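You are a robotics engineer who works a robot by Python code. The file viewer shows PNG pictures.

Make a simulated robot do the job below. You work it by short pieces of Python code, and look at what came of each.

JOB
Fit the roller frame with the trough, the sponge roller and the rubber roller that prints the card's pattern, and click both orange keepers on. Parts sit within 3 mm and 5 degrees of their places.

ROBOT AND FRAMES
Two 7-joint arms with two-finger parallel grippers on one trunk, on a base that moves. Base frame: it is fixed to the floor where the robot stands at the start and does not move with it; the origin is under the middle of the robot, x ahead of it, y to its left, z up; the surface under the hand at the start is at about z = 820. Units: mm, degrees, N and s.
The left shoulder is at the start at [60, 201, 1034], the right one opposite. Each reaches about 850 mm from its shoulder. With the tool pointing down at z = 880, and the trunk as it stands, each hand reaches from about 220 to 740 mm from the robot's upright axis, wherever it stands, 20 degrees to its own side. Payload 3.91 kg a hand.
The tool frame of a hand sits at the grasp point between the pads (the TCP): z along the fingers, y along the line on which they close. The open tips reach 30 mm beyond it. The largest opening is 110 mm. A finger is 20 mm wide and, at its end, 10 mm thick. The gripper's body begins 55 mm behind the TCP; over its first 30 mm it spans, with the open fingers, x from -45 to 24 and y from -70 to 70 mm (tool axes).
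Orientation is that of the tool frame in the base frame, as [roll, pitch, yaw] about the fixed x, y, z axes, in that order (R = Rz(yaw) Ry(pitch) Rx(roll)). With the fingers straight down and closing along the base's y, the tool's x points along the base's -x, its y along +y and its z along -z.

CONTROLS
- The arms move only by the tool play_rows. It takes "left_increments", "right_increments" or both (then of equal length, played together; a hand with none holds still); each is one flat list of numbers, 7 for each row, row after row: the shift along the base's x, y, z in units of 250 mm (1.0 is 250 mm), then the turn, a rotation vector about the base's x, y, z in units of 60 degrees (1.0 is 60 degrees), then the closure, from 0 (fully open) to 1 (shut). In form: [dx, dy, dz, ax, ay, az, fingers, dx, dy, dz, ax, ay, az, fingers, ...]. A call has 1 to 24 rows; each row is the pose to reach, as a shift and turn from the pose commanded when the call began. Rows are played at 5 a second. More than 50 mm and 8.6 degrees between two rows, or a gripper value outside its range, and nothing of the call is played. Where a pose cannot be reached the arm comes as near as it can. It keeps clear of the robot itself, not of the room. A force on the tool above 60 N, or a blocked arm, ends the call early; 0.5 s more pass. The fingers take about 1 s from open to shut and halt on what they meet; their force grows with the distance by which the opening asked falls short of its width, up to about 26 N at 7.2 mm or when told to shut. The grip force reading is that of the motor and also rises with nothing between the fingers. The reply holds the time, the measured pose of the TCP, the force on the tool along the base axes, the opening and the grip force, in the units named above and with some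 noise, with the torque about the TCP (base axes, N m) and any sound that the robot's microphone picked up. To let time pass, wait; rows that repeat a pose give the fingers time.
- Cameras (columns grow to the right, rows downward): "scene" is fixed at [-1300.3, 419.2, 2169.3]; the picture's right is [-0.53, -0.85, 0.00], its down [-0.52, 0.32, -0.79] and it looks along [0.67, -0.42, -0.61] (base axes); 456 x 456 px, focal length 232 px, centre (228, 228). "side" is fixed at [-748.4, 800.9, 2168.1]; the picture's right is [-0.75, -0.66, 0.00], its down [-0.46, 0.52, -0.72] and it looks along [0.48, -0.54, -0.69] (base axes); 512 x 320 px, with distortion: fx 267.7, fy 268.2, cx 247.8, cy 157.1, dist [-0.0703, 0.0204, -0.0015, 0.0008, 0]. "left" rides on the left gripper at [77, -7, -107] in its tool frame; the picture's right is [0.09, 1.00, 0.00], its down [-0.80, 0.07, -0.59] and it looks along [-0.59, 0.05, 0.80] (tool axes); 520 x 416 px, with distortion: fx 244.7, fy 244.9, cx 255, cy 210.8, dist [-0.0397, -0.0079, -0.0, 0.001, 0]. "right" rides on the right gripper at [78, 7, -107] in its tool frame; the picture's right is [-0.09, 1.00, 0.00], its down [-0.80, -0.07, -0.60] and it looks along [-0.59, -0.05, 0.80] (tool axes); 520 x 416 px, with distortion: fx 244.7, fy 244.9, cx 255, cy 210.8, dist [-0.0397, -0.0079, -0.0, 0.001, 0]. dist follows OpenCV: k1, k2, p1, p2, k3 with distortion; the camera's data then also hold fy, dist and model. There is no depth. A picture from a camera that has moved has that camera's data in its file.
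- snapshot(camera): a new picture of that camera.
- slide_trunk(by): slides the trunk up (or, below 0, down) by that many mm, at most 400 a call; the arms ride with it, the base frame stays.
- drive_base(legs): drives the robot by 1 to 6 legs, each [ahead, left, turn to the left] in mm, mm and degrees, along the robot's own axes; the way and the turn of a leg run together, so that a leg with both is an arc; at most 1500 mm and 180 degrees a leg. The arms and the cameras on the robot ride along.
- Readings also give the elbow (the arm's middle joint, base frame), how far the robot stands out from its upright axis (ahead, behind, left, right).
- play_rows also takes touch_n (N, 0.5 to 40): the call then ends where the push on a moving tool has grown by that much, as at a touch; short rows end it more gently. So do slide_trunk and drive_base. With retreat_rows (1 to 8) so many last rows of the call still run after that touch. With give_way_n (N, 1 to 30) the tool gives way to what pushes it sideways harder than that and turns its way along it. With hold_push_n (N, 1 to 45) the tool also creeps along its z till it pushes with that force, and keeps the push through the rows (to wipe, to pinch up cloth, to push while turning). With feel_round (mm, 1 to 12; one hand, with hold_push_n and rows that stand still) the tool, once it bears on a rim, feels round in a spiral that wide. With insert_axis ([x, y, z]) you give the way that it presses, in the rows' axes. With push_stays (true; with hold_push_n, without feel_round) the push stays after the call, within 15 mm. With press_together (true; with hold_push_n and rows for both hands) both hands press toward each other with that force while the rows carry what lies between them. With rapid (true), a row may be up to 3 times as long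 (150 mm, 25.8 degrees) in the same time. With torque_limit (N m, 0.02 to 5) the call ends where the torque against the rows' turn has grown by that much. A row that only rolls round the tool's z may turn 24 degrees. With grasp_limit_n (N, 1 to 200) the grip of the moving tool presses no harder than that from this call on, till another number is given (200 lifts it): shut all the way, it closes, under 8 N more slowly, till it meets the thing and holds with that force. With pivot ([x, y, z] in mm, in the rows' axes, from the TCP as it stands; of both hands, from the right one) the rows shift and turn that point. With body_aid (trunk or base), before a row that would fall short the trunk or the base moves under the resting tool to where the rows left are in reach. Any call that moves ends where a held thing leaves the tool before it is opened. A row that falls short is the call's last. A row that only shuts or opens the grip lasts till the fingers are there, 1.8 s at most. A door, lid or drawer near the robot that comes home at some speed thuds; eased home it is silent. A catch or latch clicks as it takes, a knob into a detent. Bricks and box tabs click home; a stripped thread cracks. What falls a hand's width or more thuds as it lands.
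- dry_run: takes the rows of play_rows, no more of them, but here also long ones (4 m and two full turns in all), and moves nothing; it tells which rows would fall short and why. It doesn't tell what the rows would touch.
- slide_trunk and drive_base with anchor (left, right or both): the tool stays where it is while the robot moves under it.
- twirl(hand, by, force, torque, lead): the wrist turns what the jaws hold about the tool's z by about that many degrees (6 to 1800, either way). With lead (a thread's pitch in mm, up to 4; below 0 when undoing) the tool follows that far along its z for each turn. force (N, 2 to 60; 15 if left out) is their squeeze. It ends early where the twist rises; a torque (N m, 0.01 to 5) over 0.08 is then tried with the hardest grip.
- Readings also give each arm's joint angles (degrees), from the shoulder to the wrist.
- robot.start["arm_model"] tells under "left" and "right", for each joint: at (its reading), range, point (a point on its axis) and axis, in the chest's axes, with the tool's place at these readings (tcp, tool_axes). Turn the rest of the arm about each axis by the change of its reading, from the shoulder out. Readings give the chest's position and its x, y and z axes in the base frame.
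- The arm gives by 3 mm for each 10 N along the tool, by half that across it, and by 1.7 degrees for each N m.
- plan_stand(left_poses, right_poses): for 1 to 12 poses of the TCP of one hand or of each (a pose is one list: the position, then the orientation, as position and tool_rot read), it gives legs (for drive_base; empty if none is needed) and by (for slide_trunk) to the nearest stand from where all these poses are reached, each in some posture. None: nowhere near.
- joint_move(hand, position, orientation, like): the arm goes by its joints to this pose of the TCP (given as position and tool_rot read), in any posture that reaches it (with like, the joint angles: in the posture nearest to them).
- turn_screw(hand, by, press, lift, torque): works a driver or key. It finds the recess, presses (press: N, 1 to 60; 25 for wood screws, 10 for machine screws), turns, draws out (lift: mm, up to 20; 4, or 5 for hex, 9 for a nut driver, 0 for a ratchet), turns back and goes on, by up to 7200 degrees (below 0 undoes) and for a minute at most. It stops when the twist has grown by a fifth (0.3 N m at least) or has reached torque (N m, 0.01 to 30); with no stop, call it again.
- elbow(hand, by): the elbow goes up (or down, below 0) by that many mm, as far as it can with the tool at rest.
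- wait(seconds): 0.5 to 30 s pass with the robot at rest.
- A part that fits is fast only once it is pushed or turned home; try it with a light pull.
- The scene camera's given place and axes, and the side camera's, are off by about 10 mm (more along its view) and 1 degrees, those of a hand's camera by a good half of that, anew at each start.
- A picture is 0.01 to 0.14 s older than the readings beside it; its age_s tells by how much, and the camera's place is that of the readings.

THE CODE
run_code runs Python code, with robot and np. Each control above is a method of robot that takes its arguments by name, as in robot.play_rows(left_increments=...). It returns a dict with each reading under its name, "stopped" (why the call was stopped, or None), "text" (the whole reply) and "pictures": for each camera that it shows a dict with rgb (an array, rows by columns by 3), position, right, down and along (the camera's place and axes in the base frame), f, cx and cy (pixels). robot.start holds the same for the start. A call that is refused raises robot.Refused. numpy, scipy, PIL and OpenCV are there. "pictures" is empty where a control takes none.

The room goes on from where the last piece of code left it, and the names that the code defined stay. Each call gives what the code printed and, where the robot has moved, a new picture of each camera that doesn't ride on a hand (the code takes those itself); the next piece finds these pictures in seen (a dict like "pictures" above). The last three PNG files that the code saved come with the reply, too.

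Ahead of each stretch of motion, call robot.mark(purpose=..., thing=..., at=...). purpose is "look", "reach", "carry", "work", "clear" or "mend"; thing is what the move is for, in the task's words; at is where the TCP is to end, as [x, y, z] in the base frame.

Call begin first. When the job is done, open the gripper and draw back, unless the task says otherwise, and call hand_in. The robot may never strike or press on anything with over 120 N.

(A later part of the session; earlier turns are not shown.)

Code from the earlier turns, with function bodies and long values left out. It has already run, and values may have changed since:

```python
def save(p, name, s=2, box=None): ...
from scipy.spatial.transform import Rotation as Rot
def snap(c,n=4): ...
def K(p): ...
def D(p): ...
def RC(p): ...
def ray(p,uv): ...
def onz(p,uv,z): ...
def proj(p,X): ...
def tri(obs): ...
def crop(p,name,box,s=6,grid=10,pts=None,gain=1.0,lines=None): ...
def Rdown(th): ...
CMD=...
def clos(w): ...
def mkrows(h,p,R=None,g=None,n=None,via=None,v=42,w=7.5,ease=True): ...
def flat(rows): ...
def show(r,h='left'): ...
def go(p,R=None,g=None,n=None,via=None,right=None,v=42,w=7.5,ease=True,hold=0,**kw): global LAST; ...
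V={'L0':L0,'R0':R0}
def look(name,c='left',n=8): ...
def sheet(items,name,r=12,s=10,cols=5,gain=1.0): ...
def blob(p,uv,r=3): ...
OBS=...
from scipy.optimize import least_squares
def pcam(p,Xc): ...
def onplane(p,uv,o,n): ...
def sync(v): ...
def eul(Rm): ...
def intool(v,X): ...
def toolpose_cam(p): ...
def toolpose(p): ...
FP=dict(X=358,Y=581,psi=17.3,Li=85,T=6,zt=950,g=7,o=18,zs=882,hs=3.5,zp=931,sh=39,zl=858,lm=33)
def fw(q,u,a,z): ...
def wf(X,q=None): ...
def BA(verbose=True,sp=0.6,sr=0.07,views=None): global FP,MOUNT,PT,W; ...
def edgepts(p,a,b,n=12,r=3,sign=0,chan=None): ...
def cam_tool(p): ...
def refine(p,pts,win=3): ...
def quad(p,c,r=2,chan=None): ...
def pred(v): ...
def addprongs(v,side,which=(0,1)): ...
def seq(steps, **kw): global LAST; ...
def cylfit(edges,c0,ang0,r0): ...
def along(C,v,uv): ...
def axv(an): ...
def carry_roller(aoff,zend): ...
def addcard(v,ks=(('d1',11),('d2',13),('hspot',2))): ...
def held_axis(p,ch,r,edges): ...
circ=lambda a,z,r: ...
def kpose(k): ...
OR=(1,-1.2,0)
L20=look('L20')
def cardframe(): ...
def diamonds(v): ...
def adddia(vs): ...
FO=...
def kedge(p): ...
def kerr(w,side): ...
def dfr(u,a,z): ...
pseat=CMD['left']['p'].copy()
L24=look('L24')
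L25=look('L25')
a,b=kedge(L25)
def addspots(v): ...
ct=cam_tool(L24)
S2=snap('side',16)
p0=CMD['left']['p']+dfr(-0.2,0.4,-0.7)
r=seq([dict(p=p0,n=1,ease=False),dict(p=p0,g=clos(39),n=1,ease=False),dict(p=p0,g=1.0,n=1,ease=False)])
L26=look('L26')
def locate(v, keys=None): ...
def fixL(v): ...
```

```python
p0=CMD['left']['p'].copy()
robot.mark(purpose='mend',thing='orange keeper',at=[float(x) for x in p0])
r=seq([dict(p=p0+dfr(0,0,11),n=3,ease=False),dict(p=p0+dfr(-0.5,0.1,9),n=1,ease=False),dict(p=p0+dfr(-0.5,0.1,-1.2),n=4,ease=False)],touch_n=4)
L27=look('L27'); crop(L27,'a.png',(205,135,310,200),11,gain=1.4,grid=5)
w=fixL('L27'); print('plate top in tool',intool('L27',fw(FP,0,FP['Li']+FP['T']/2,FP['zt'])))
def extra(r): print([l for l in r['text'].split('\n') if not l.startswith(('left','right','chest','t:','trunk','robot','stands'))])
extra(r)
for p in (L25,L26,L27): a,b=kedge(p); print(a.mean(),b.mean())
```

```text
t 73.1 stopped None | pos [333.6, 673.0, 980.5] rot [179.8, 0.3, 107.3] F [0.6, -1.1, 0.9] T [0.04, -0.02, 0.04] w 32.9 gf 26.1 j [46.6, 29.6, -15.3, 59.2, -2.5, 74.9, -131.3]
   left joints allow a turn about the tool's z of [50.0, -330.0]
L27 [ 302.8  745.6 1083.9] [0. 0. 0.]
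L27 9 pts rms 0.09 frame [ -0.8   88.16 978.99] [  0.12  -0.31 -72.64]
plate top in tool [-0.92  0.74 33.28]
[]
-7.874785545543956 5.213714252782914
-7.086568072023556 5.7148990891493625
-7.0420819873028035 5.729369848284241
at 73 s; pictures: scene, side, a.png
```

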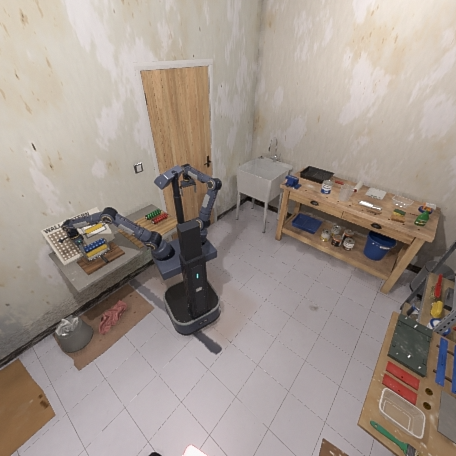

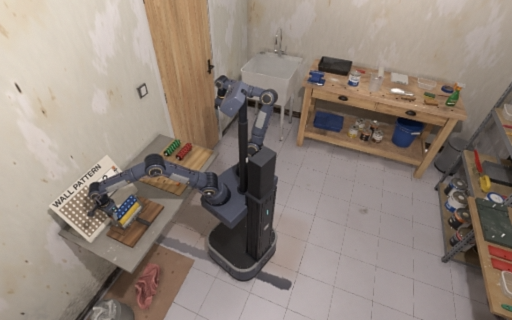

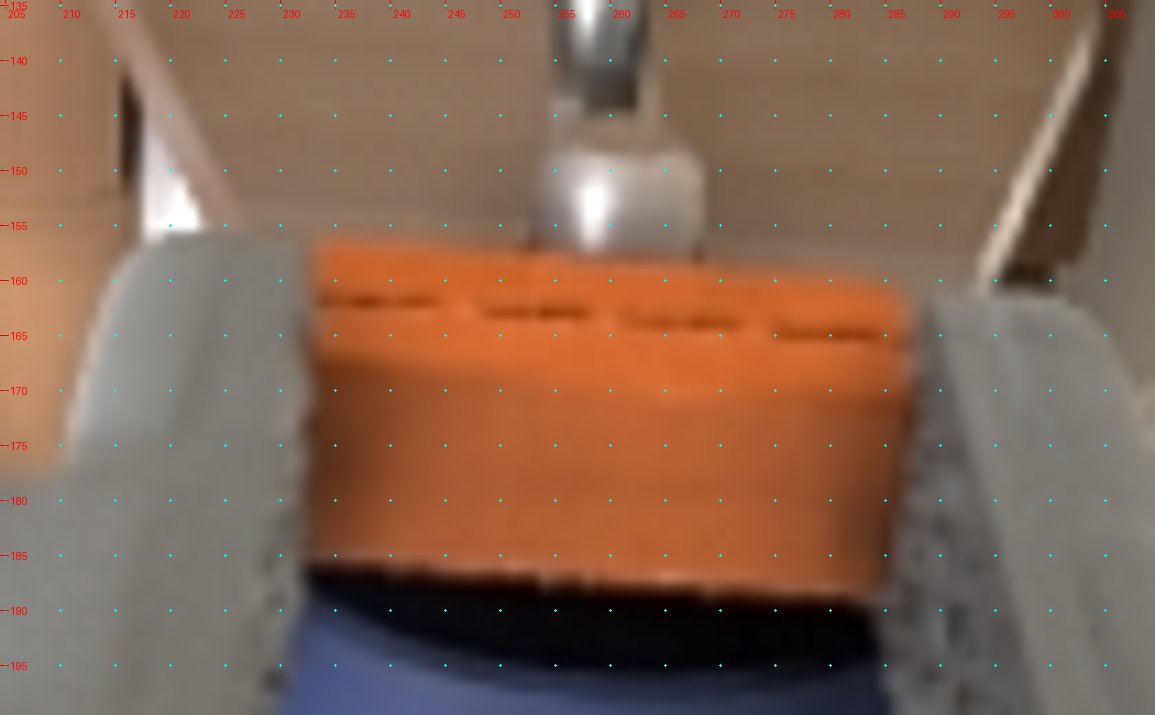

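```python
pseat=CMD['left']['p']+dfr(0.5,-0.1,0)
robot.mark(purpose='work',thing='orange keeper',at=[float(x) for x in pseat+[0,0,-1]])
r=seq([dict(p=pseat+[0,0,-1],n=1,ease=False),dict(p=pseat+[0,0,-10],n=5,ease=False),dict(p=pseat+[0,0,-10],n=2,ease=False)]); extra(r)
L28=look('L28'); crop(L28,'a.png',(205,135,310,200),11,gain=1.4,grid=5)
w=fixL('L28'); print('plate top in tool',intool('L28',fw(FP,0,FP['Li']+FP['T']/2,FP['zt'])))
a,b=kedge(L28); print(a.mean(),b.mean())
def cop(r):
    F=r.get('left_mean force',r['left_contact_force']);T=r['left_torque']; d=np.array([-T[1],T[0],0])/F[2]*1000; return wf(fw(FP,0,0,0)+d)
print('load centre',cop(r))
```

```text
t 74.8 stopped None | pos [334.0, 672.7, 978.0] rot [179.7, 0.1, 107.4] F [-1.1, 0.5, 16.7] T [-0.08, 0.1, 0.02] w 32.9 gf 26.5 j [46.7, 29.9, -15.3, 59.1, -2.5, 74.5, -131.2]
   left_mean force [-0.67, 0.23, 16.89]
   right_mean force [0.32, 0.06, 0.45]
   left joints allow a turn about the tool's z of [50.0, -330.0]
   heard snap
['heard: snap']
L28 [ 303.6  745.5 1084.1] [0. 0. 0.]
L28 10 pts rms 0.07 frame [ -0.33  87.87 977.91] [  0.28  -0.13 -72.54]
plate top in tool [-0.75  0.17 32.19]
-7.033739624654858 5.718145583229732
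load centre [-7.07 -2.73  0.  ]
at 75 s; pictures: scene, side, a.png
```

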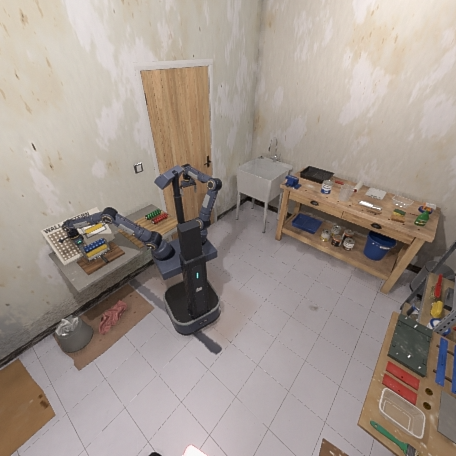

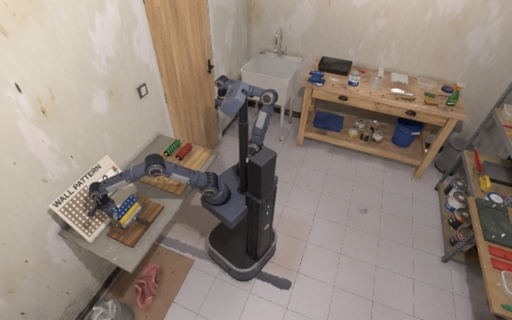

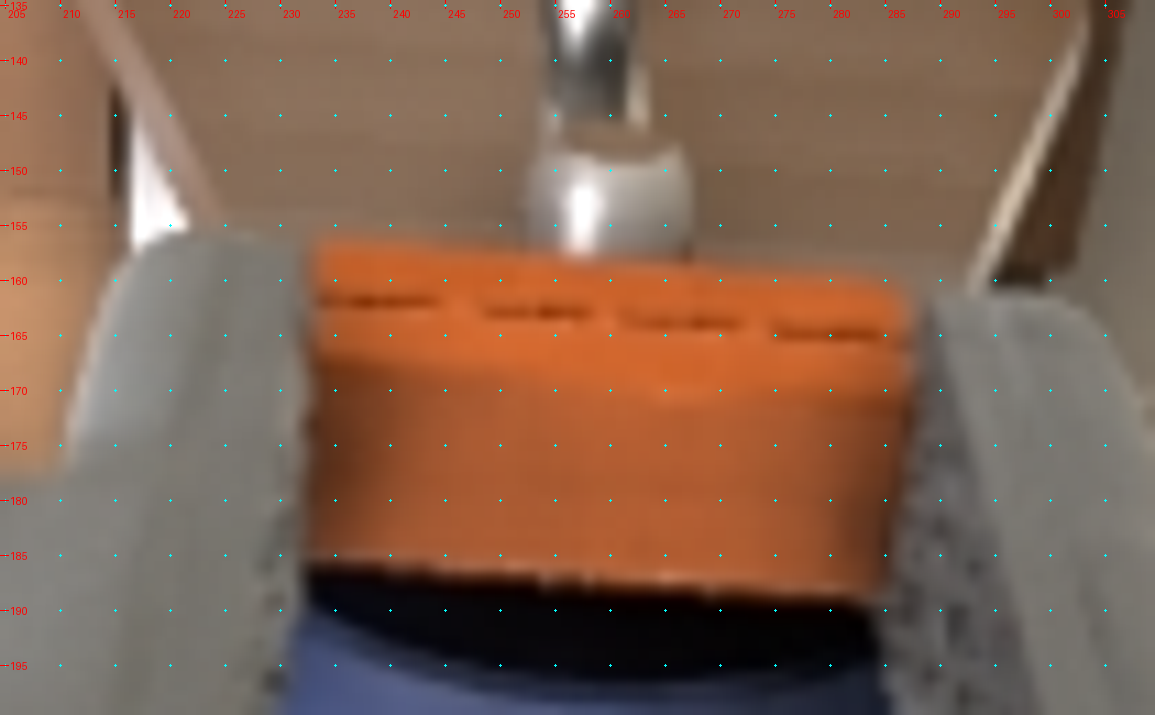

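```python
r=go(pseat+[0,0,2.0],n=4,hold=3); extra(r)
L29=look('L29'); crop(L29,'a.png',(205,115,310,200),10,gain=1.4,grid=5)
w=fixL('L29'); print('plate top in tool',intool('L29',fw(FP,0,FP['Li']+FP['T']/2,FP['zt'])))
a,b=kedge(L29); print(a.mean(),b.mean())
```

```text
t 76.4 stopped None | pos [335.6, 673.6, 979.8] rot [179.9, 0.3, 107.3] F [0.8, -1.1, -4.7] T [0.09, -0.03, -0.03] w 32.9 gf 25.8 j [46.6, 29.7, -15.2, 59.0, -2.6, 74.9, -131.2]
   left_mean force [-0.42, -0.39, -4.16]
   right_mean force [-0.43, -0.16, -0.05]
   left joints allow a turn about the tool's z of [50.0, -330.0]
[]
L29 [ 304.6  746.6 1084.3] [0. 0. 0.]
L29 10 pts rms 0.05 frame [  0.53  88.37 978.51] [  0.07  -0.31 -72.69]
plate top in tool [-1.15 -0.56 32.8 ]
-7.166085489914781 5.717048625735688
at 76 s; pictures: scene, side, a.png
```

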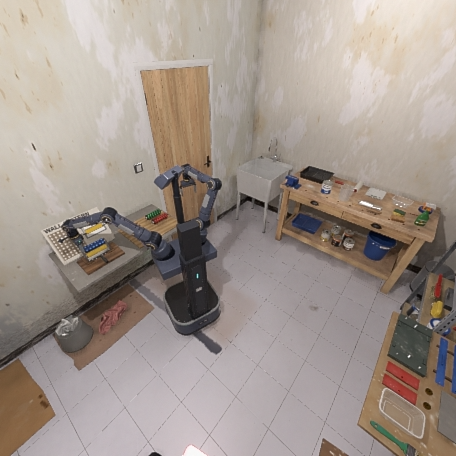

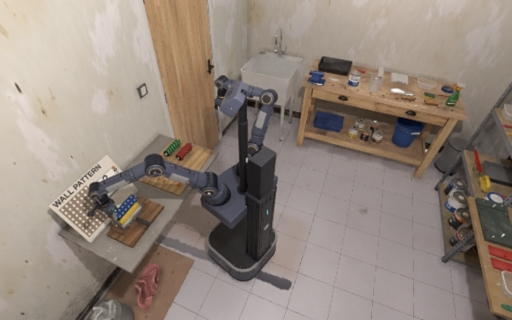

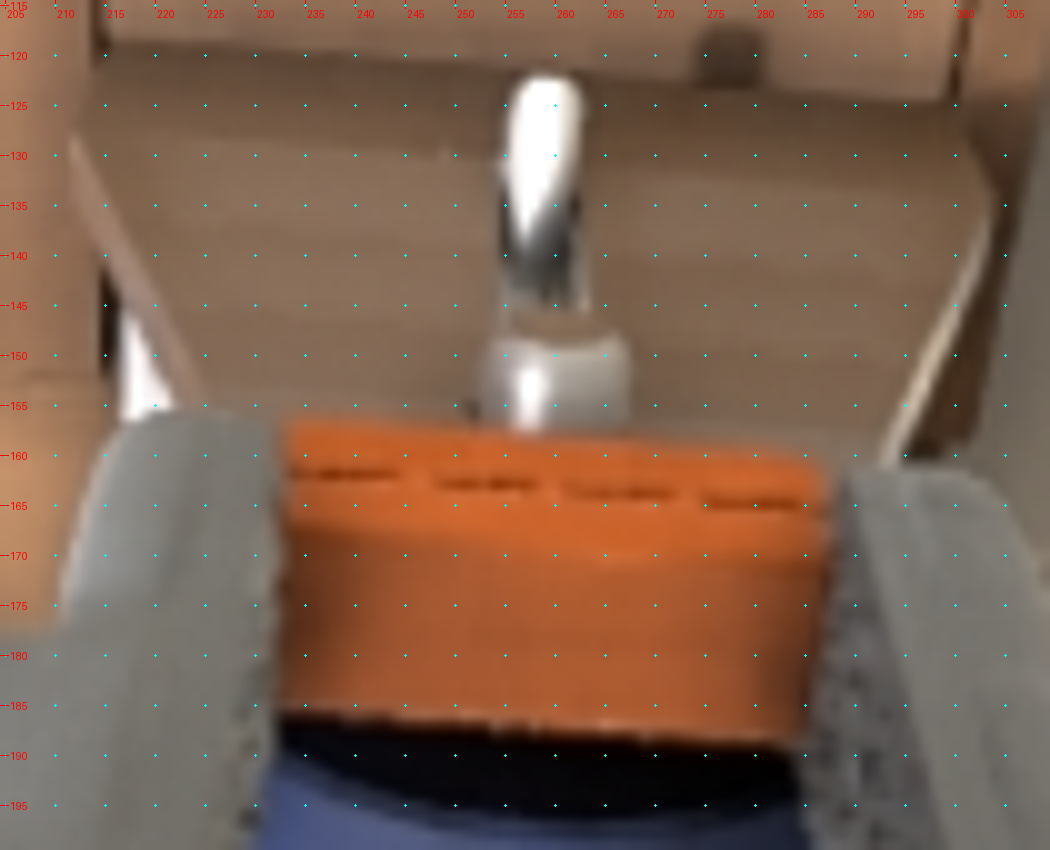

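```python
m,an,_,_=kpose('k1'); ax=axv(an); la=np.array([ax[1],-ax[0],0]); tg=m+la*1.0; tg[2]=892; print(m,an)
up=fw(FP,0,86,1008); via=[fw(FP,0,75,1040),fw(FP,-40,-150,1030),np.r_[tg[:2],1000]]
rows,_=mkrows('left',tg+[0,0,-26],Rdown(an),via=via); t=robot.dry_run(left_increments=flat(rows))['text']; print(t); assert 'every row' in t
robot.mark(purpose='clear',thing='orange keeper',at=[float(x) for x in up])
p=pseat+[0,0,-0.3]
r=seq([dict(p=p,n=1,ease=False),dict(p=p,g=clos(48),n=1,ease=False),dict(p=up,n=2,ease=False)]); extra(r)
L30=look('L30'); crop(L30,'a.png',(200,100,315,190),9,gain=1.3,grid=5); fixL('L30')
```

```text
[349.3  228.34 840.87] 17.411890642713814
every row is in reach
t 78.1 stopped None | pos [335.2, 672.3, 1010.6] rot [-180.0, 0.3, 107.3] F [0.1, 0.2, -0.1] T [0.0, -0.01, -0.05] w 48.0 gf 0.0 j [45.9, 28.4, -15.1, 55.7, -3.1, 79.7, -130.8]
   left joints allow a turn about the tool's z of [40.0, -330.0]
   heard pop
['heard: pop']
L30 [ 305.   745.5 1115.5] [0. 0. 0.]
L30 11 pts rms 0.1 frame [   0.91   87.11 1009.84] [  0.    -0.3  -72.68]
at 78 s; pictures: scene, side, a.png
```

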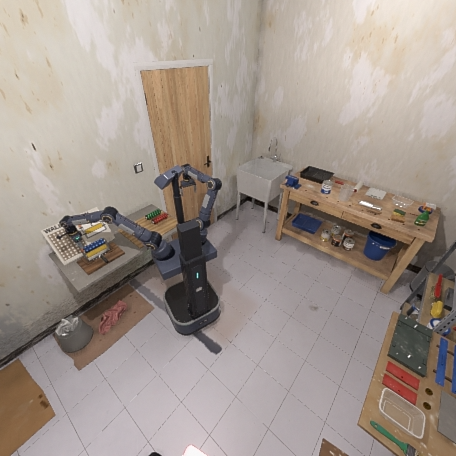

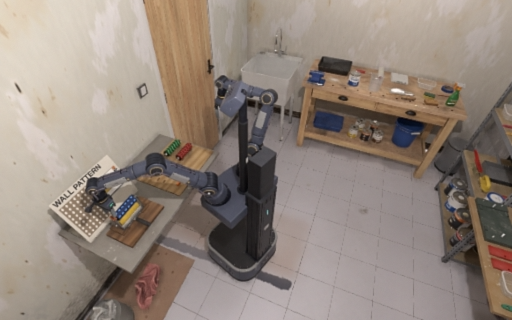

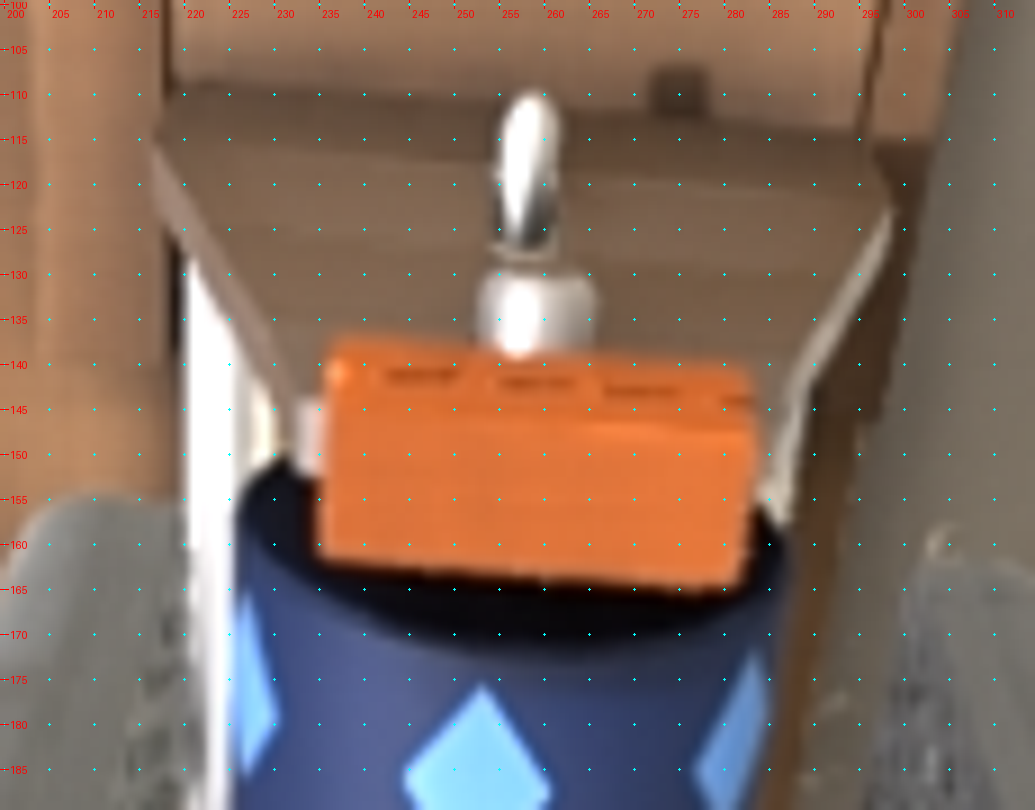

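```python
def kfit(v,side,c0):
    c=quad(V[v],c0,2,OR); w=W[v]; print(c.round(1).tolist())
    def f(x):
        q=[(-17,6.5,-16),(17,6.5,-16),(17,-6.5,0),(-17,-6.5,0)]
        return (proj(w,[fw(FP,x[0]+a,side*87.05+b,x[1]+z) for a,b,z in q])-c).ravel()
    s=least_squares(f,[0,953]); print('u, top z',s.x,'res',s.fun)
kfit('L30',1,[(236,136.8),(282.7,140),(281.5,165.2),(234.5,161.7)])
kfit('L28',1,[(232.7,156.3),(287,160.2),(284.8,189),(231.5,185.6)])
kfit('L29',1,[(232.7,156.3),(287,160.2),(284.8,189),(231.5,185.6)])
kfit('L24',1,[(232.7,157.3),(287,161.2),(284.8,190),(231.5,186.6)])
kfit('L26',1,[(232.7,156.3),(287,160.2),(284.8,189),(231.5,185.6)])
def frame_lines(w,side):
    A,B_=side*FP['Li'],side*(FP['Li']+FP['T']); q=FP
    return [proj(w,[fw(q,-q['sh'],a,q['zs']),fw(q,-q['o'],a,q['zt']),fw(q,q['o'],a,q['zt']),fw(q,q['sh'],a,q['zs'])]) for a in (A,B_)]
crop(L30,'a.png',(200,100,315,190),9,gain=1.3,grid=0,lines=frame_lines(W['L30'],1))
crop(L20,'b.png',(200,100,315,190),9,gain=1.3,grid=0,lines=frame_lines(W['L20'],1))
```

```text
[[236.9, 136.9], [284.4, 140.6], [282.4, 165.7], [233.2, 162.5]]
u, top z [  1.34 954.19] res [ 0.42  0.46 -2.06  0.23 -0.62  0.27  2.09  0.08]
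[[233.3, 156.1], [288.3, 160.3], [285.6, 189.8], [231.9, 185.0]]
u, top z [  0.28 953.74] res [ 1.08 -0.09 -1.8  -0.5   0.46 -0.16  0.19  1.05]
[[233.4, 156.1], [288.3, 160.3], [285.7, 189.8], [231.8, 184.9]]
u, top z [  1.07 953.61] res [ 1.18 -0.   -1.85 -0.47  0.2  -0.21  0.39  1.11]
[[232.7, 157.1], [288.3, 161.2], [286.7, 190.5], [231.6, 187.6]]
u, top z [  1.06 954.08] res [ 1.55  0.17 -1.54 -0.13 -0.44  0.67  0.34 -0.07]
[[233.3, 156.0], [288.5, 160.3], [285.5, 189.8], [231.8, 185.0]]
u, top z [  0.96 955.83] res [ 1.15 -0.03 -1.95 -0.5   0.5  -0.13  0.22  1.01]
at 78 s; pictures: a.png, b.png
```

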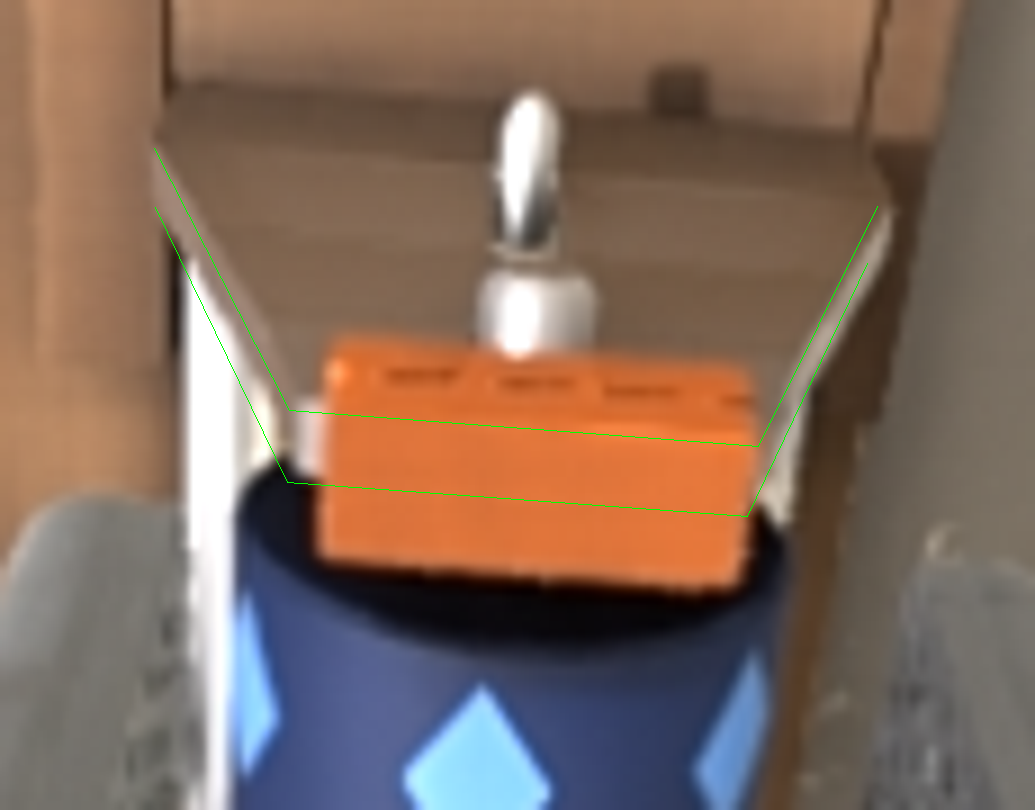

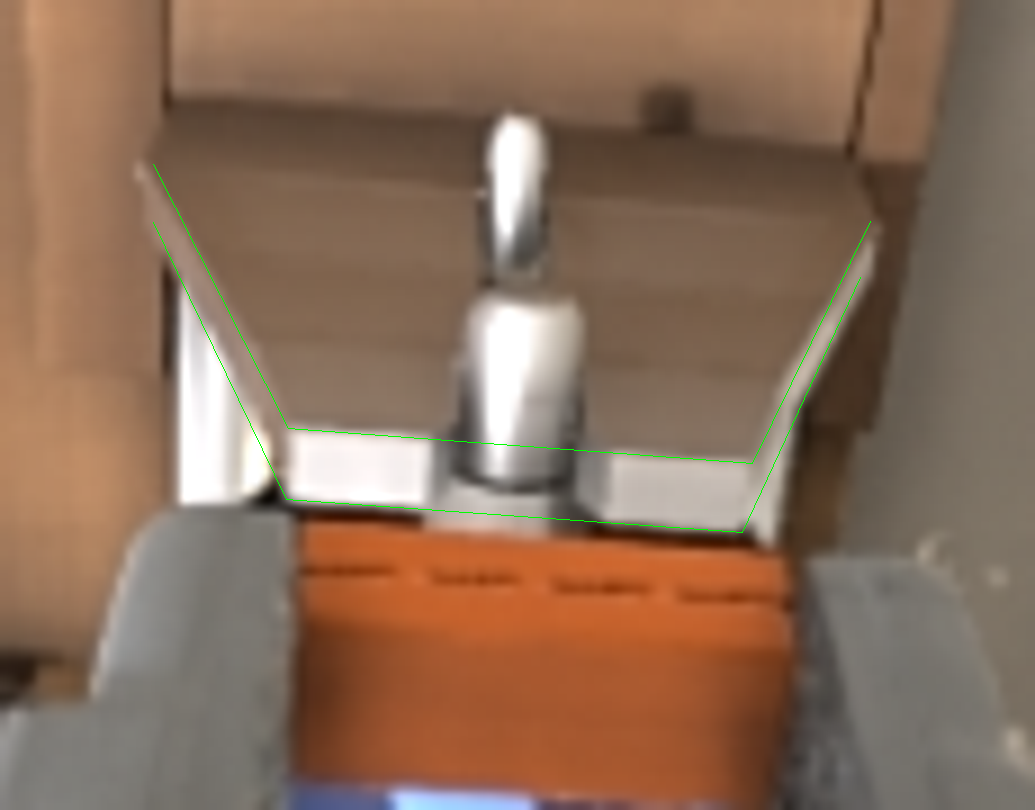

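```python
for uv in [(232.5,144),(232.2,152.2)]: print(wf(onz(W['L30'],uv,FP['zt'])))
sync('L30'); tg=fw(FP,1.1,88.7,981.0)
robot.mark(purpose='mend',thing='orange keeper',at=[float(x) for x in tg])
r=go(tg,g=clos(42),n=3); extra(r)
L31=look('L31'); fixL('L31'); crop(L31,'a.png',(200,115,315,200),9,gain=1.3,grid=5,lines=frame_lines(W['L31'],1))
a,b=kedge(L31); print(a.mean(),b.mean())
```

```text
[-18.61  91.08 945.72]
[-18.67  84.71 945.72]
sync shift [0.54 1.33 1.84]
t 79.4 stopped None | pos [335.0, 674.3, 979.7] rot [-179.8, 0.3, 107.2] F [-0.8, 0.0, 0.6] T [0.01, 0.01, -0.04] w 40.8 gf 0.1 j [46.8, 29.9, -14.9, 58.6, -2.8, 75.3, -131.1]
   left joints allow a turn about the tool's z of [50.0, -330.0]
[]
L31 [ 305.9  745.6 1083.8] [0. 0. 0.]
L31 8 pts rms 0.08 frame [  0.95  87.76 979.09] [ -0.16  -0.32 -72.68]
-6.852529216275459 6.028568639993702
at 79 s; pictures: scene, side, a.png
```

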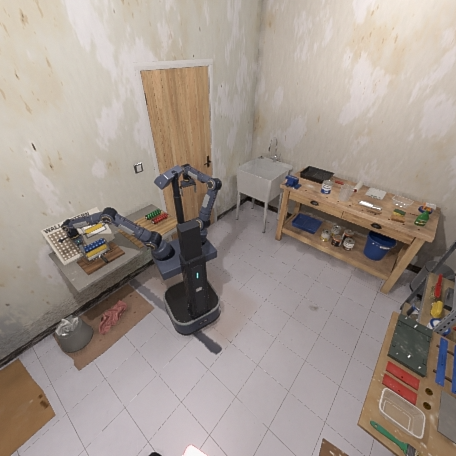

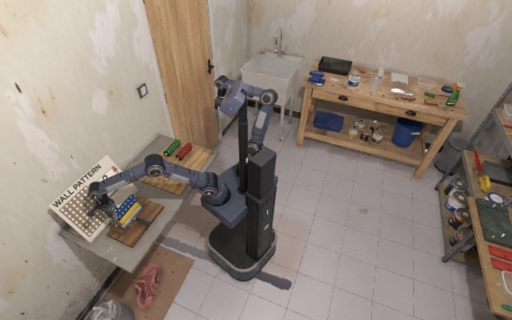

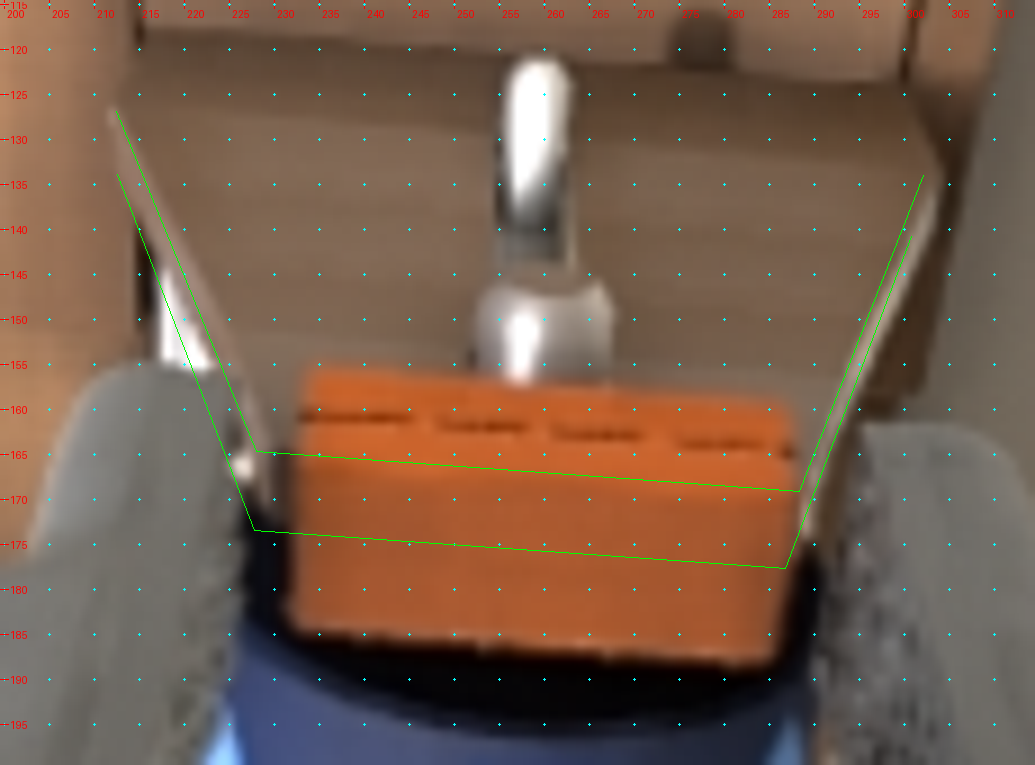

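```python
p=CMD['left']['p']+dfr(0,0.5,2.8)
r=seq([dict(p=p,n=2,ease=False),dict(p=p,g=1.0,n=1,ease=False)]); extra(r)
L32=look('L32'); fixL('L32'); crop(L32,'a.png',(200,115,315,200),9,gain=1.3,grid=5)
a,b=kedge(L32); print(a.mean(),b.mean())
```

```text
t 80.6 stopped None | pos [335.1, 675.3, 981.7] rot [179.8, 0.0, 107.3] F [-0.3, 0.6, -0.5] T [-0.02, 0.02, 0.03] w 33.1 gf 26.5 j [46.7, 29.5, -14.9, 58.9, -2.9, 75.1, -131.0]
   left joints allow a turn about the tool's z of [40.0, -330.0]
[]
L32 [ 303.7  745.  1087.8] [0. 0. 0.]
L32 8 pts rms 0.04 frame [  0.26  88.42 981.45] [  0.15  -0.03 -72.63]
-6.476210535399805 6.1480907500281194
at 81 s; pictures: scene, side, a.png
```

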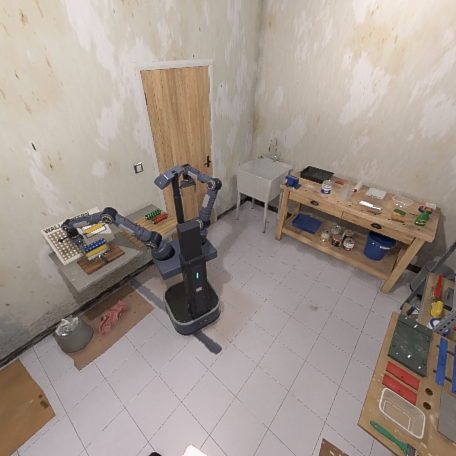

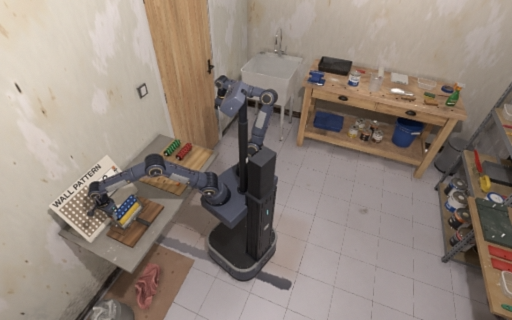

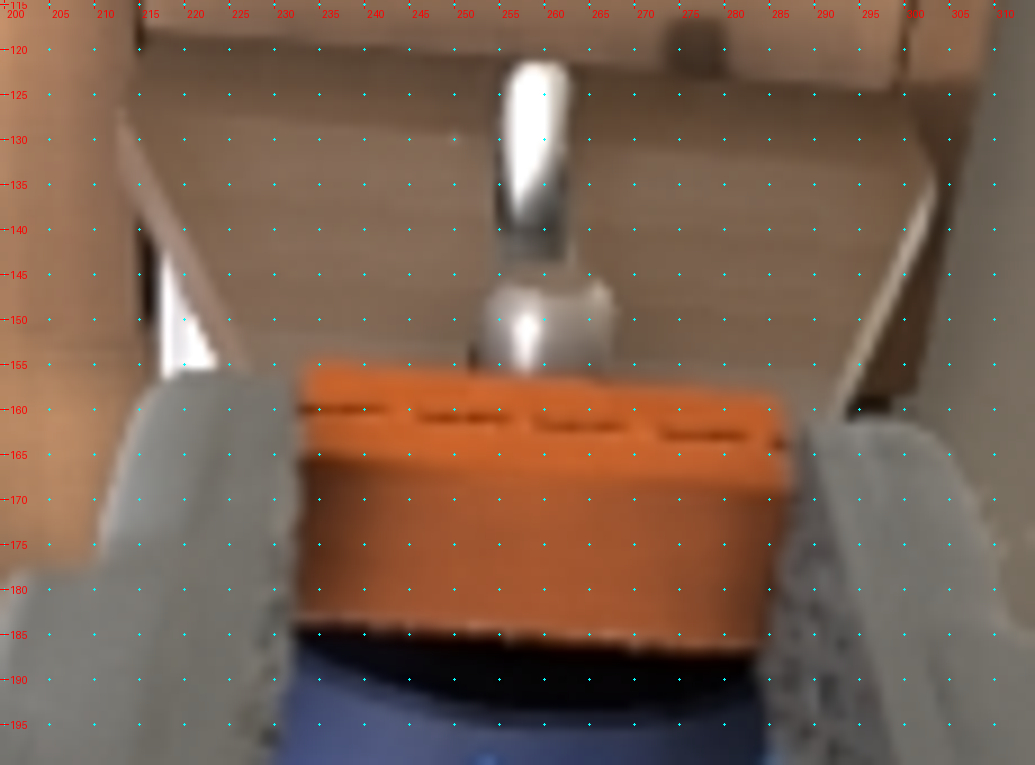

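```python
p0=CMD['left']['p'].copy()
r=seq([dict(p=p0+dfr(0,0,10),n=4,ease=False),dict(p=p0+dfr(0.2,0.1,8),n=1,ease=False),dict(p=p0+dfr(0.2,0.1,-1.2),n=4,ease=False)],touch_n=3); extra(r)
L33=look('L33'); fixL('L33'); crop(L33,'a.png',(200,115,315,200),9,gain=1.3,grid=5)
```

```text
t 82.7 stopped None | pos [335.3, 675.7, 981.8] rot [179.8, 0.1, 107.3] F [-0.1, 0.2, -0.2] T [0.0, -0.01, 0.02] w 33.1 gf 25.9 j [46.8, 29.5, -14.8, 58.7, -2.9, 75.2, -131.0]
   left joints allow a turn about the tool's z of [40.0, -330.0]
[]
L33 [ 303.9  745.4 1087.8] [0. 0. 0.]
L33 8 pts rms 0.05 frame [  0.59  88.74 981.81] [  0.15  -0.09 -72.64]
at 83 s; pictures: scene, side, a.png
```

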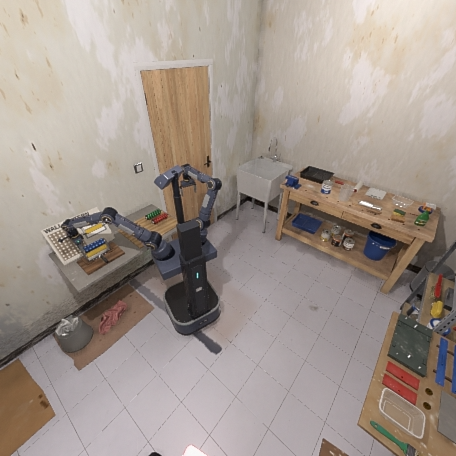

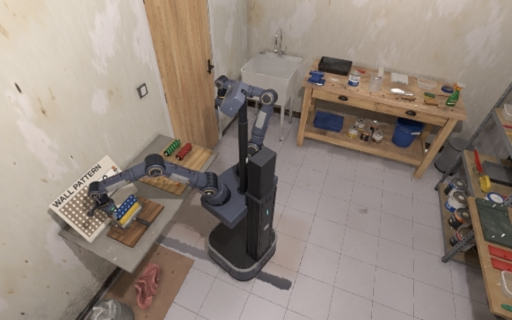

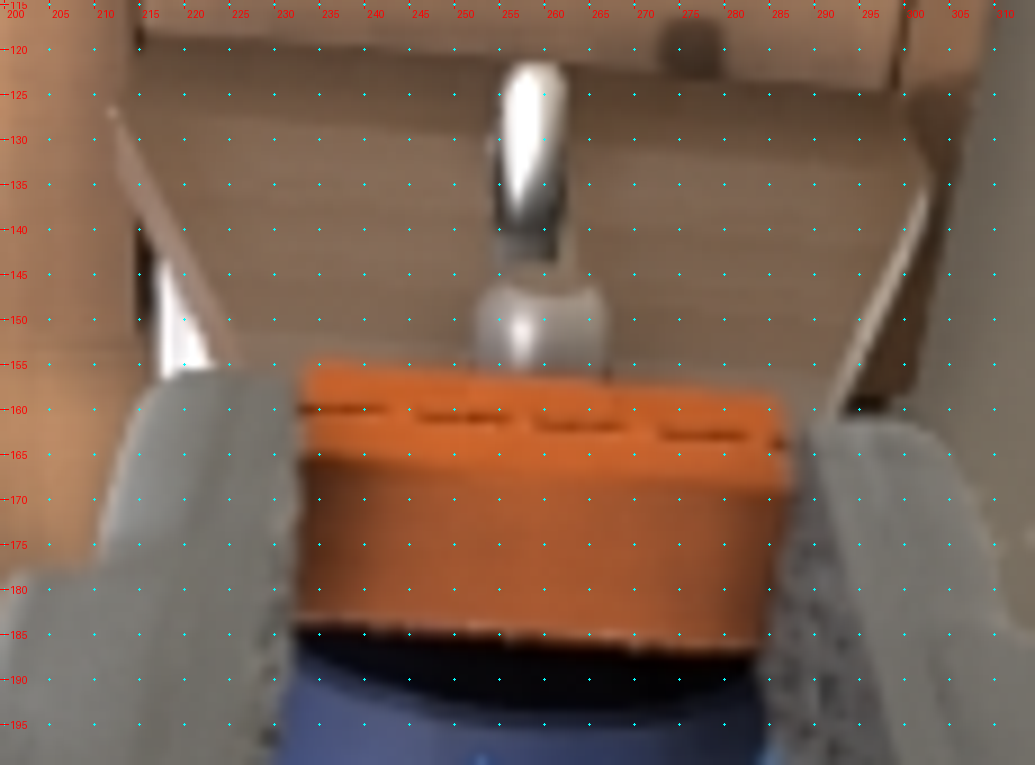

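```python
pseat=CMD['left']['p']+dfr(0,0,-2.0)
robot.mark(purpose='work',thing='orange keeper',at=[float(x) for x in fw(FP,0.6,88.7,979.5)])
r=seq([dict(p=pseat+[0,0,-10.5],n=6,ease=False),dict(p=pseat+[0,0,-10.5],n=2,ease=False)]); extra(r); print(cop(r))
L34=look('L34'); fixL('L34'); crop(L34,'a.png',(200,115,315,200),9,gain=1.3,grid=5); a,b=kedge(L34); print(a.mean(),b.mean())
```

```text
t 84.4 stopped None | pos [335.5, 672.5, 980.7] rot [179.6, -0.3, 107.3] F [-0.9, 0.8, 21.3] T [-0.09, 0.1, -0.02] w 33.1 gf 26.2 j [46.8, 29.7, -14.8, 59.0, -3.0, 74.4, -131.0]
   left_mean force [-1.09, 0.49, 20.58]
   right_mean force [-0.22, 0.21, -0.03]
   left joints allow a turn about the tool's z of [50.0, -330.0]
   heard snap
['heard: snap']
[-5.95 -2.7   0.  ]
L34 [ 304.3  744.  1087.5] [0. 0. 0.]
L34 9 pts rms 0.1 frame [  0.56  88.08 980.21] [  0.44   0.3  -72.66]
-6.4964394720795 6.140756931216316
at 84 s; pictures: scene, side, a.png
```

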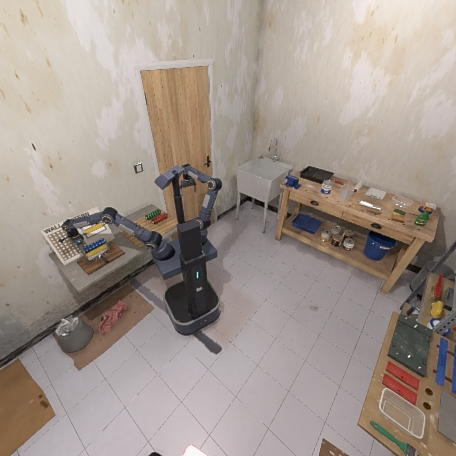

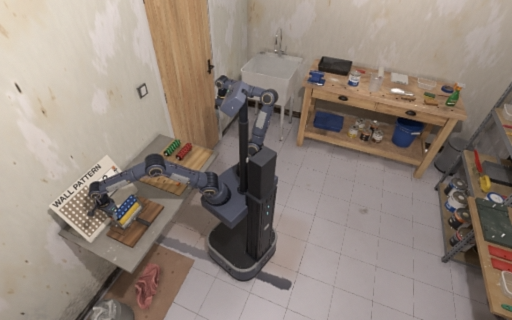

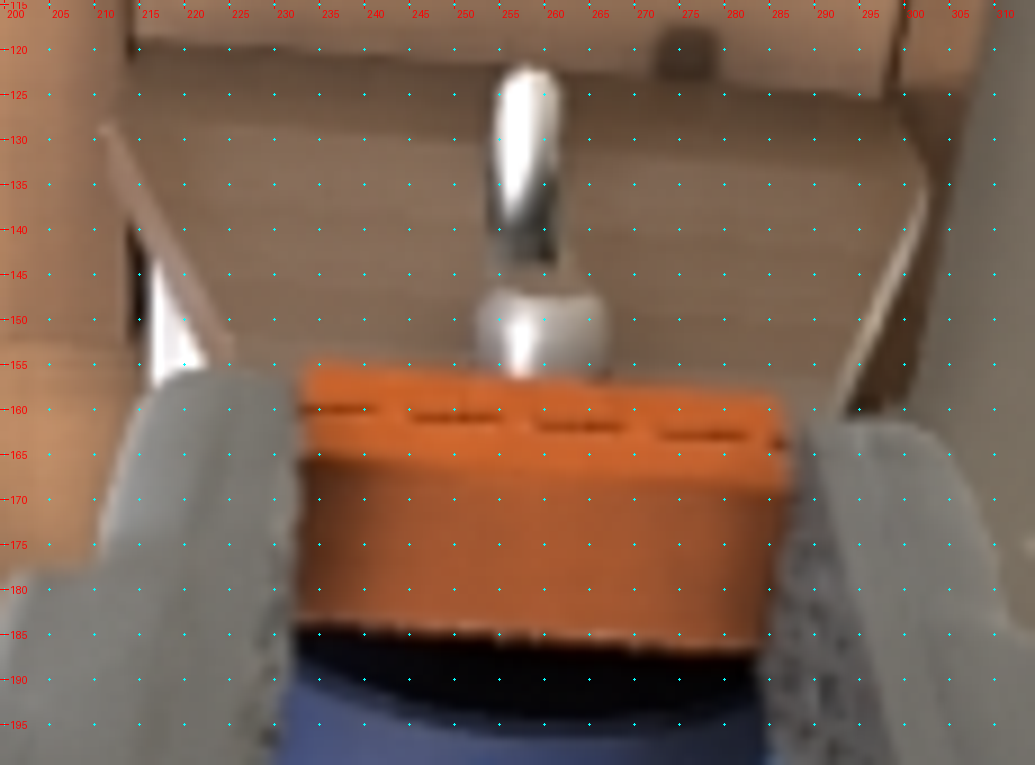

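```python
r=go(pseat+[0,0,0.8],n=4,hold=2); extra(r)
L35=look('L35'); fixL('L35')
```

```text
t 85.7 stopped None | pos [335.6, 672.6, 980.8] rot [179.8, -0.2, 107.4] F [-1.0, -0.2, 0.5] T [0.06, -0.03, 0.0] w 33.1 gf 26.2 j [46.8, 29.5, -14.7, 59.0, -3.1, 74.8, -130.9]
   left_mean force [-0.91, -0.76, 0.98]
   right_mean force [-0.51, -0.13, 0.18]
   left joints allow a turn about the tool's z of [50.0, -330.0]
[]
L35 [ 303.9  744.4 1086.1] [0. 0. 0.]
L35 8 pts rms 0.05 frame [  0.6   88.05 980.1 ] [  0.2    0.14 -72.64]
at 86 s; pictures: scene, side
```

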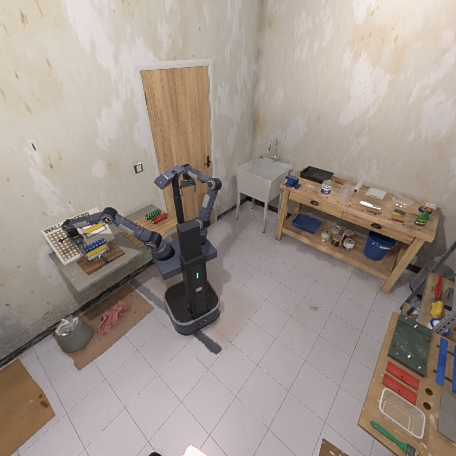

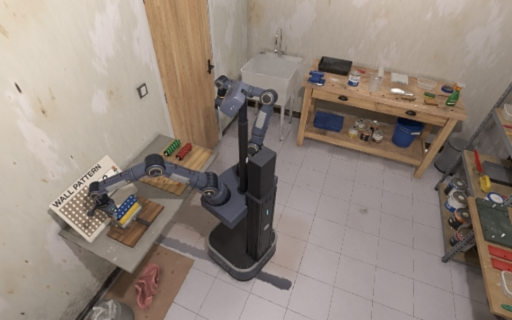

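```python
r=go(pseat+[0,0,2.1],n=1,ease=False,hold=3); extra(r)
L36=look('L36'); fixL('L36')
```

```text
t 86.6 stopped None | pos [335.6, 672.7, 980.8] rot [179.8, -0.1, 107.4] F [-0.8, -1.9, -2.1] T [0.06, -0.04, -0.01] w 33.1 gf 25.8 j [46.8, 29.5, -14.7, 59.0, -3.0, 74.8, -131.0]
   left_mean force [-0.54, -1.53, -1.68]
   right_mean force [-0.04, -0.04, 0.03]
   left joints allow a turn about the tool's z of [50.0, -330.0]
[]
L36 [ 303.9  744.6 1086. ] [0. 0. 0.]
L36 8 pts rms 0.06 frame [  0.62  88.14 980.23] [  0.21   0.06 -72.66]
at 87 s; pictures: scene, side
```

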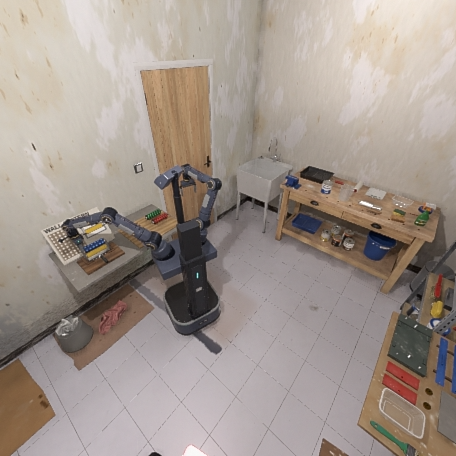

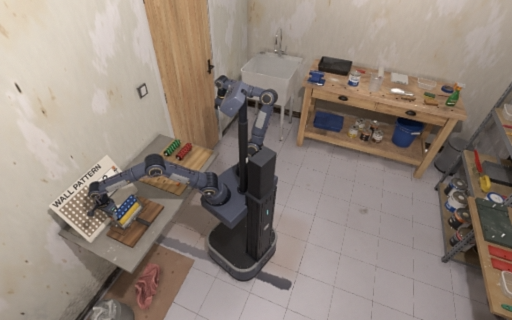

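```python
robot.mark(purpose='clear',thing='orange keeper',at=[float(x) for x in up])
p=pseat+dfr(-0.2,-0.2,0.3)
r=seq([dict(p=p,n=1,ease=False),dict(p=p,g=clos(48),n=1,ease=False)]); extra(r)
L37=look('L37'); fixL('L37'); a,b=kedge(L37); print(a.mean(),b.mean())
if 'heard' not in r and r['left_gripper_width']>44:
    sync('L37'); r=go(fw(FP,0.5,87,1010),n=2,ease=False); extra(r)
    L38=look('L38'); fixL('L38'); crop(L38,'a.png',(200,100,315,190),9,gain=1.3,grid=5)
    kfit('L38',1,proj(W['L38'],[fw(FP,0.8+a,87.05+b,953+z) for a,b,z in [(-17,6.5,-16),(17,6.5,-16),(17,-6.5,0),(-17,-6.5,0)]]))
```

```text
t 87.7 stopped None | pos [335.0, 673.6, 980.2] rot [179.8, -0.1, 107.4] F [-0.6, 0.0, -0.6] T [0.04, 0.0, -0.03] w 47.7 gf 0.0 j [46.8, 29.6, -14.7, 59.1, -3.0, 74.7, -131.0]
   left joints allow a turn about the tool's z of [50.0, -330.0]
[]
L37 [ 304.3  745.8 1085.5] [0. 0. 0.]
L37 9 pts rms 0.09 frame [  0.74  88.2  979.  ] [  0.19  -0.02 -72.67]
-6.768711579316997 6.009526483378475
sync shift [-0.07 -0.97 -1.9 ]
t 88.7 stopped None | pos [335.0, 672.5, 1010.1] rot [179.8, -0.1, 107.4] F [0.1, -0.7, 0.7] T [-0.05, 0.01, 0.0] w 47.7 gf 0.0 j [46.1, 27.9, -14.6, 56.2, -3.6, 79.3, -130.7]
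   left joints allow a turn about the tool's z of [40.0, -330.0]
[]
L38 [ 303.4  743.  1117.5] [0. 0. 0.]
L38 9 pts rms 0.05 frame [  -0.06   86.7  1010.56] [  0.25   0.01 -72.66]
[[236.6, 136.0], [284.0, 139.7], [283.2, 164.9], [235.5, 160.5]]
u, top z [  1.14 952.8 ] res [ 1.49  0.33 -1.29  0.08 -1.02 -0.34  0.72  0.8 ]
at 89 s; pictures: scene, side, a.png
```

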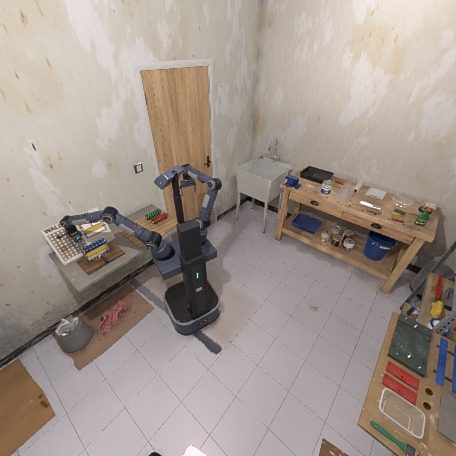

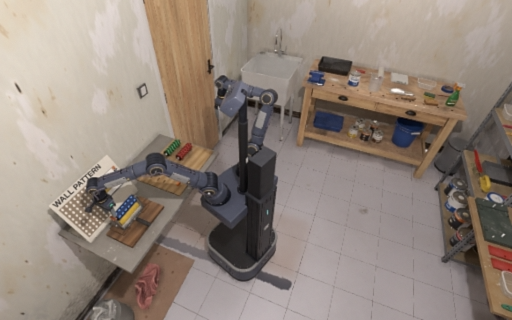

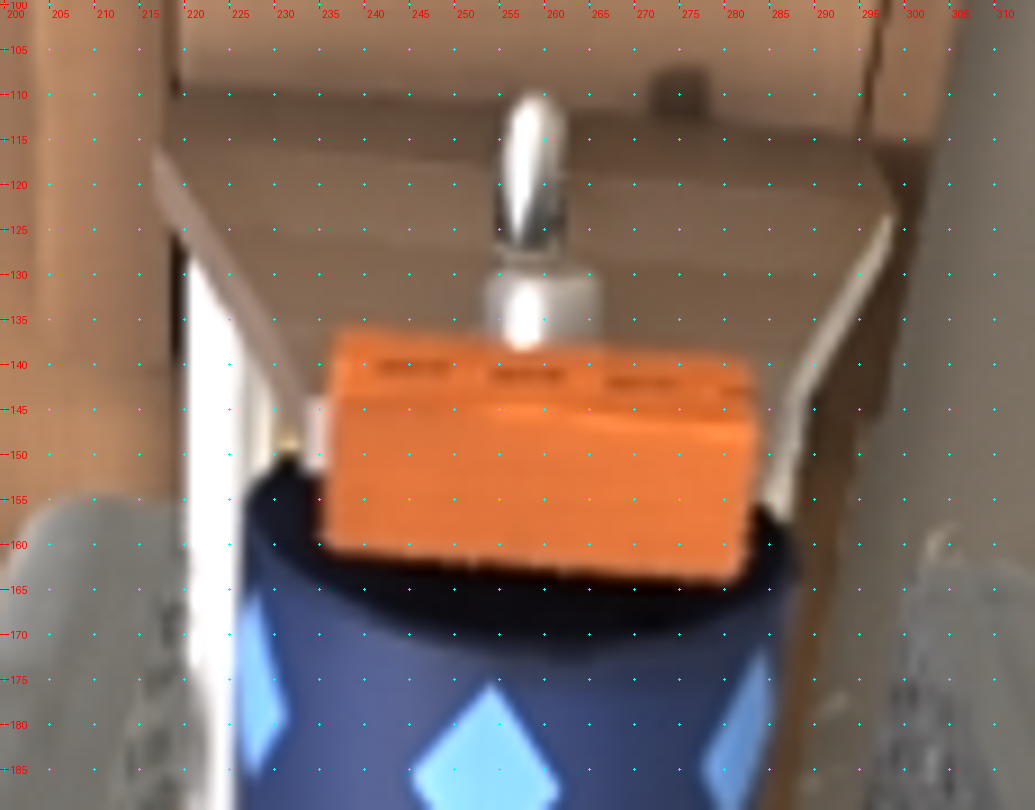

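```python
sync('L38')
m,an,_,_=kpose('k1'); an=17.1; ax=axv(an); la=np.array([ax[1],-ax[0],0]); tg=m+la*0.8; tg[2]=867.5
via=[fw(FP,0,40,1030),fw(FP,-30,-170,1035),np.r_[tg[:2],1020],np.r_[tg[:2],940]]
rows,_=mkrows('left',tg,Rdown(an),via=via,n=18); path=np.array([wf(CMD['left']['p']+250*np.array(q[:3])) for q in rows]); print(path.round(0).tolist())
assert all(q[2]>1005 for q in path if q[1]>-135)
robot.mark(purpose='reach',thing='orange keeper',at=[float(x) for x in tg])
r=go(tg,Rdown(an),g=clos(48),via=via,n=18); extra(r)
L39=look('L39'); save(L39,'a.png'); crop(L39,'b.png',(210,140,310,200),11,gain=1.2,grid=5); print(toolpose(L39)[0],tg,eul(toolpose(L39)[1]))
```

```text
sync shift [-0.44 -0.46  0.56]
[[-1.0, 75.0, 1014.0], [-2.0, 57.0, 1018.0], [-5.0, 34.0, 1020.0], [-10.0, 6.0, 1023.0], [-16.0, -25.0, 1024.0], [-24.0, -59.0, 1024.0], [-33.0, -96.0, 1023.0], [-43.0, -133.0, 1021.0], [-55.0, -171.0, 1017.0], [-67.0, -208.0, 1010.0], [-79.0, -244.0, 1001.0], [-92.0, -277.0, 987.0], [-103.0, -304.0, 969.0], [-112.0, -325.0, 946.0], [-117.0, -336.0, 921.0], [-119.0, -340.0, 898.0], [-119.0, -341.0, 880.0], [-119.0, -341.0, 868.0]]
t 92.8 stopped None | pos [349.6, 228.3, 869.1] rot [179.9, -0.1, -163.0] F [0.2, -0.4, 0.0] T [-0.03, 0.03, -0.02] w 47.7 gf 0.1 j [-6.8, 22.2, -10.2, 126.7, -29.7, 34.2, 39.6]
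   left joints allow a turn about the tool's z of [240.0, -220.0]
[]
L39 [277.  197.3 973.7] [0. 0. 0.]
[348.94 227.52 867.83] [350.06 228.57 867.5 ] [ 0.08  0.11 17.07]
at 93 s; pictures: scene, side, a.png, b.png
```

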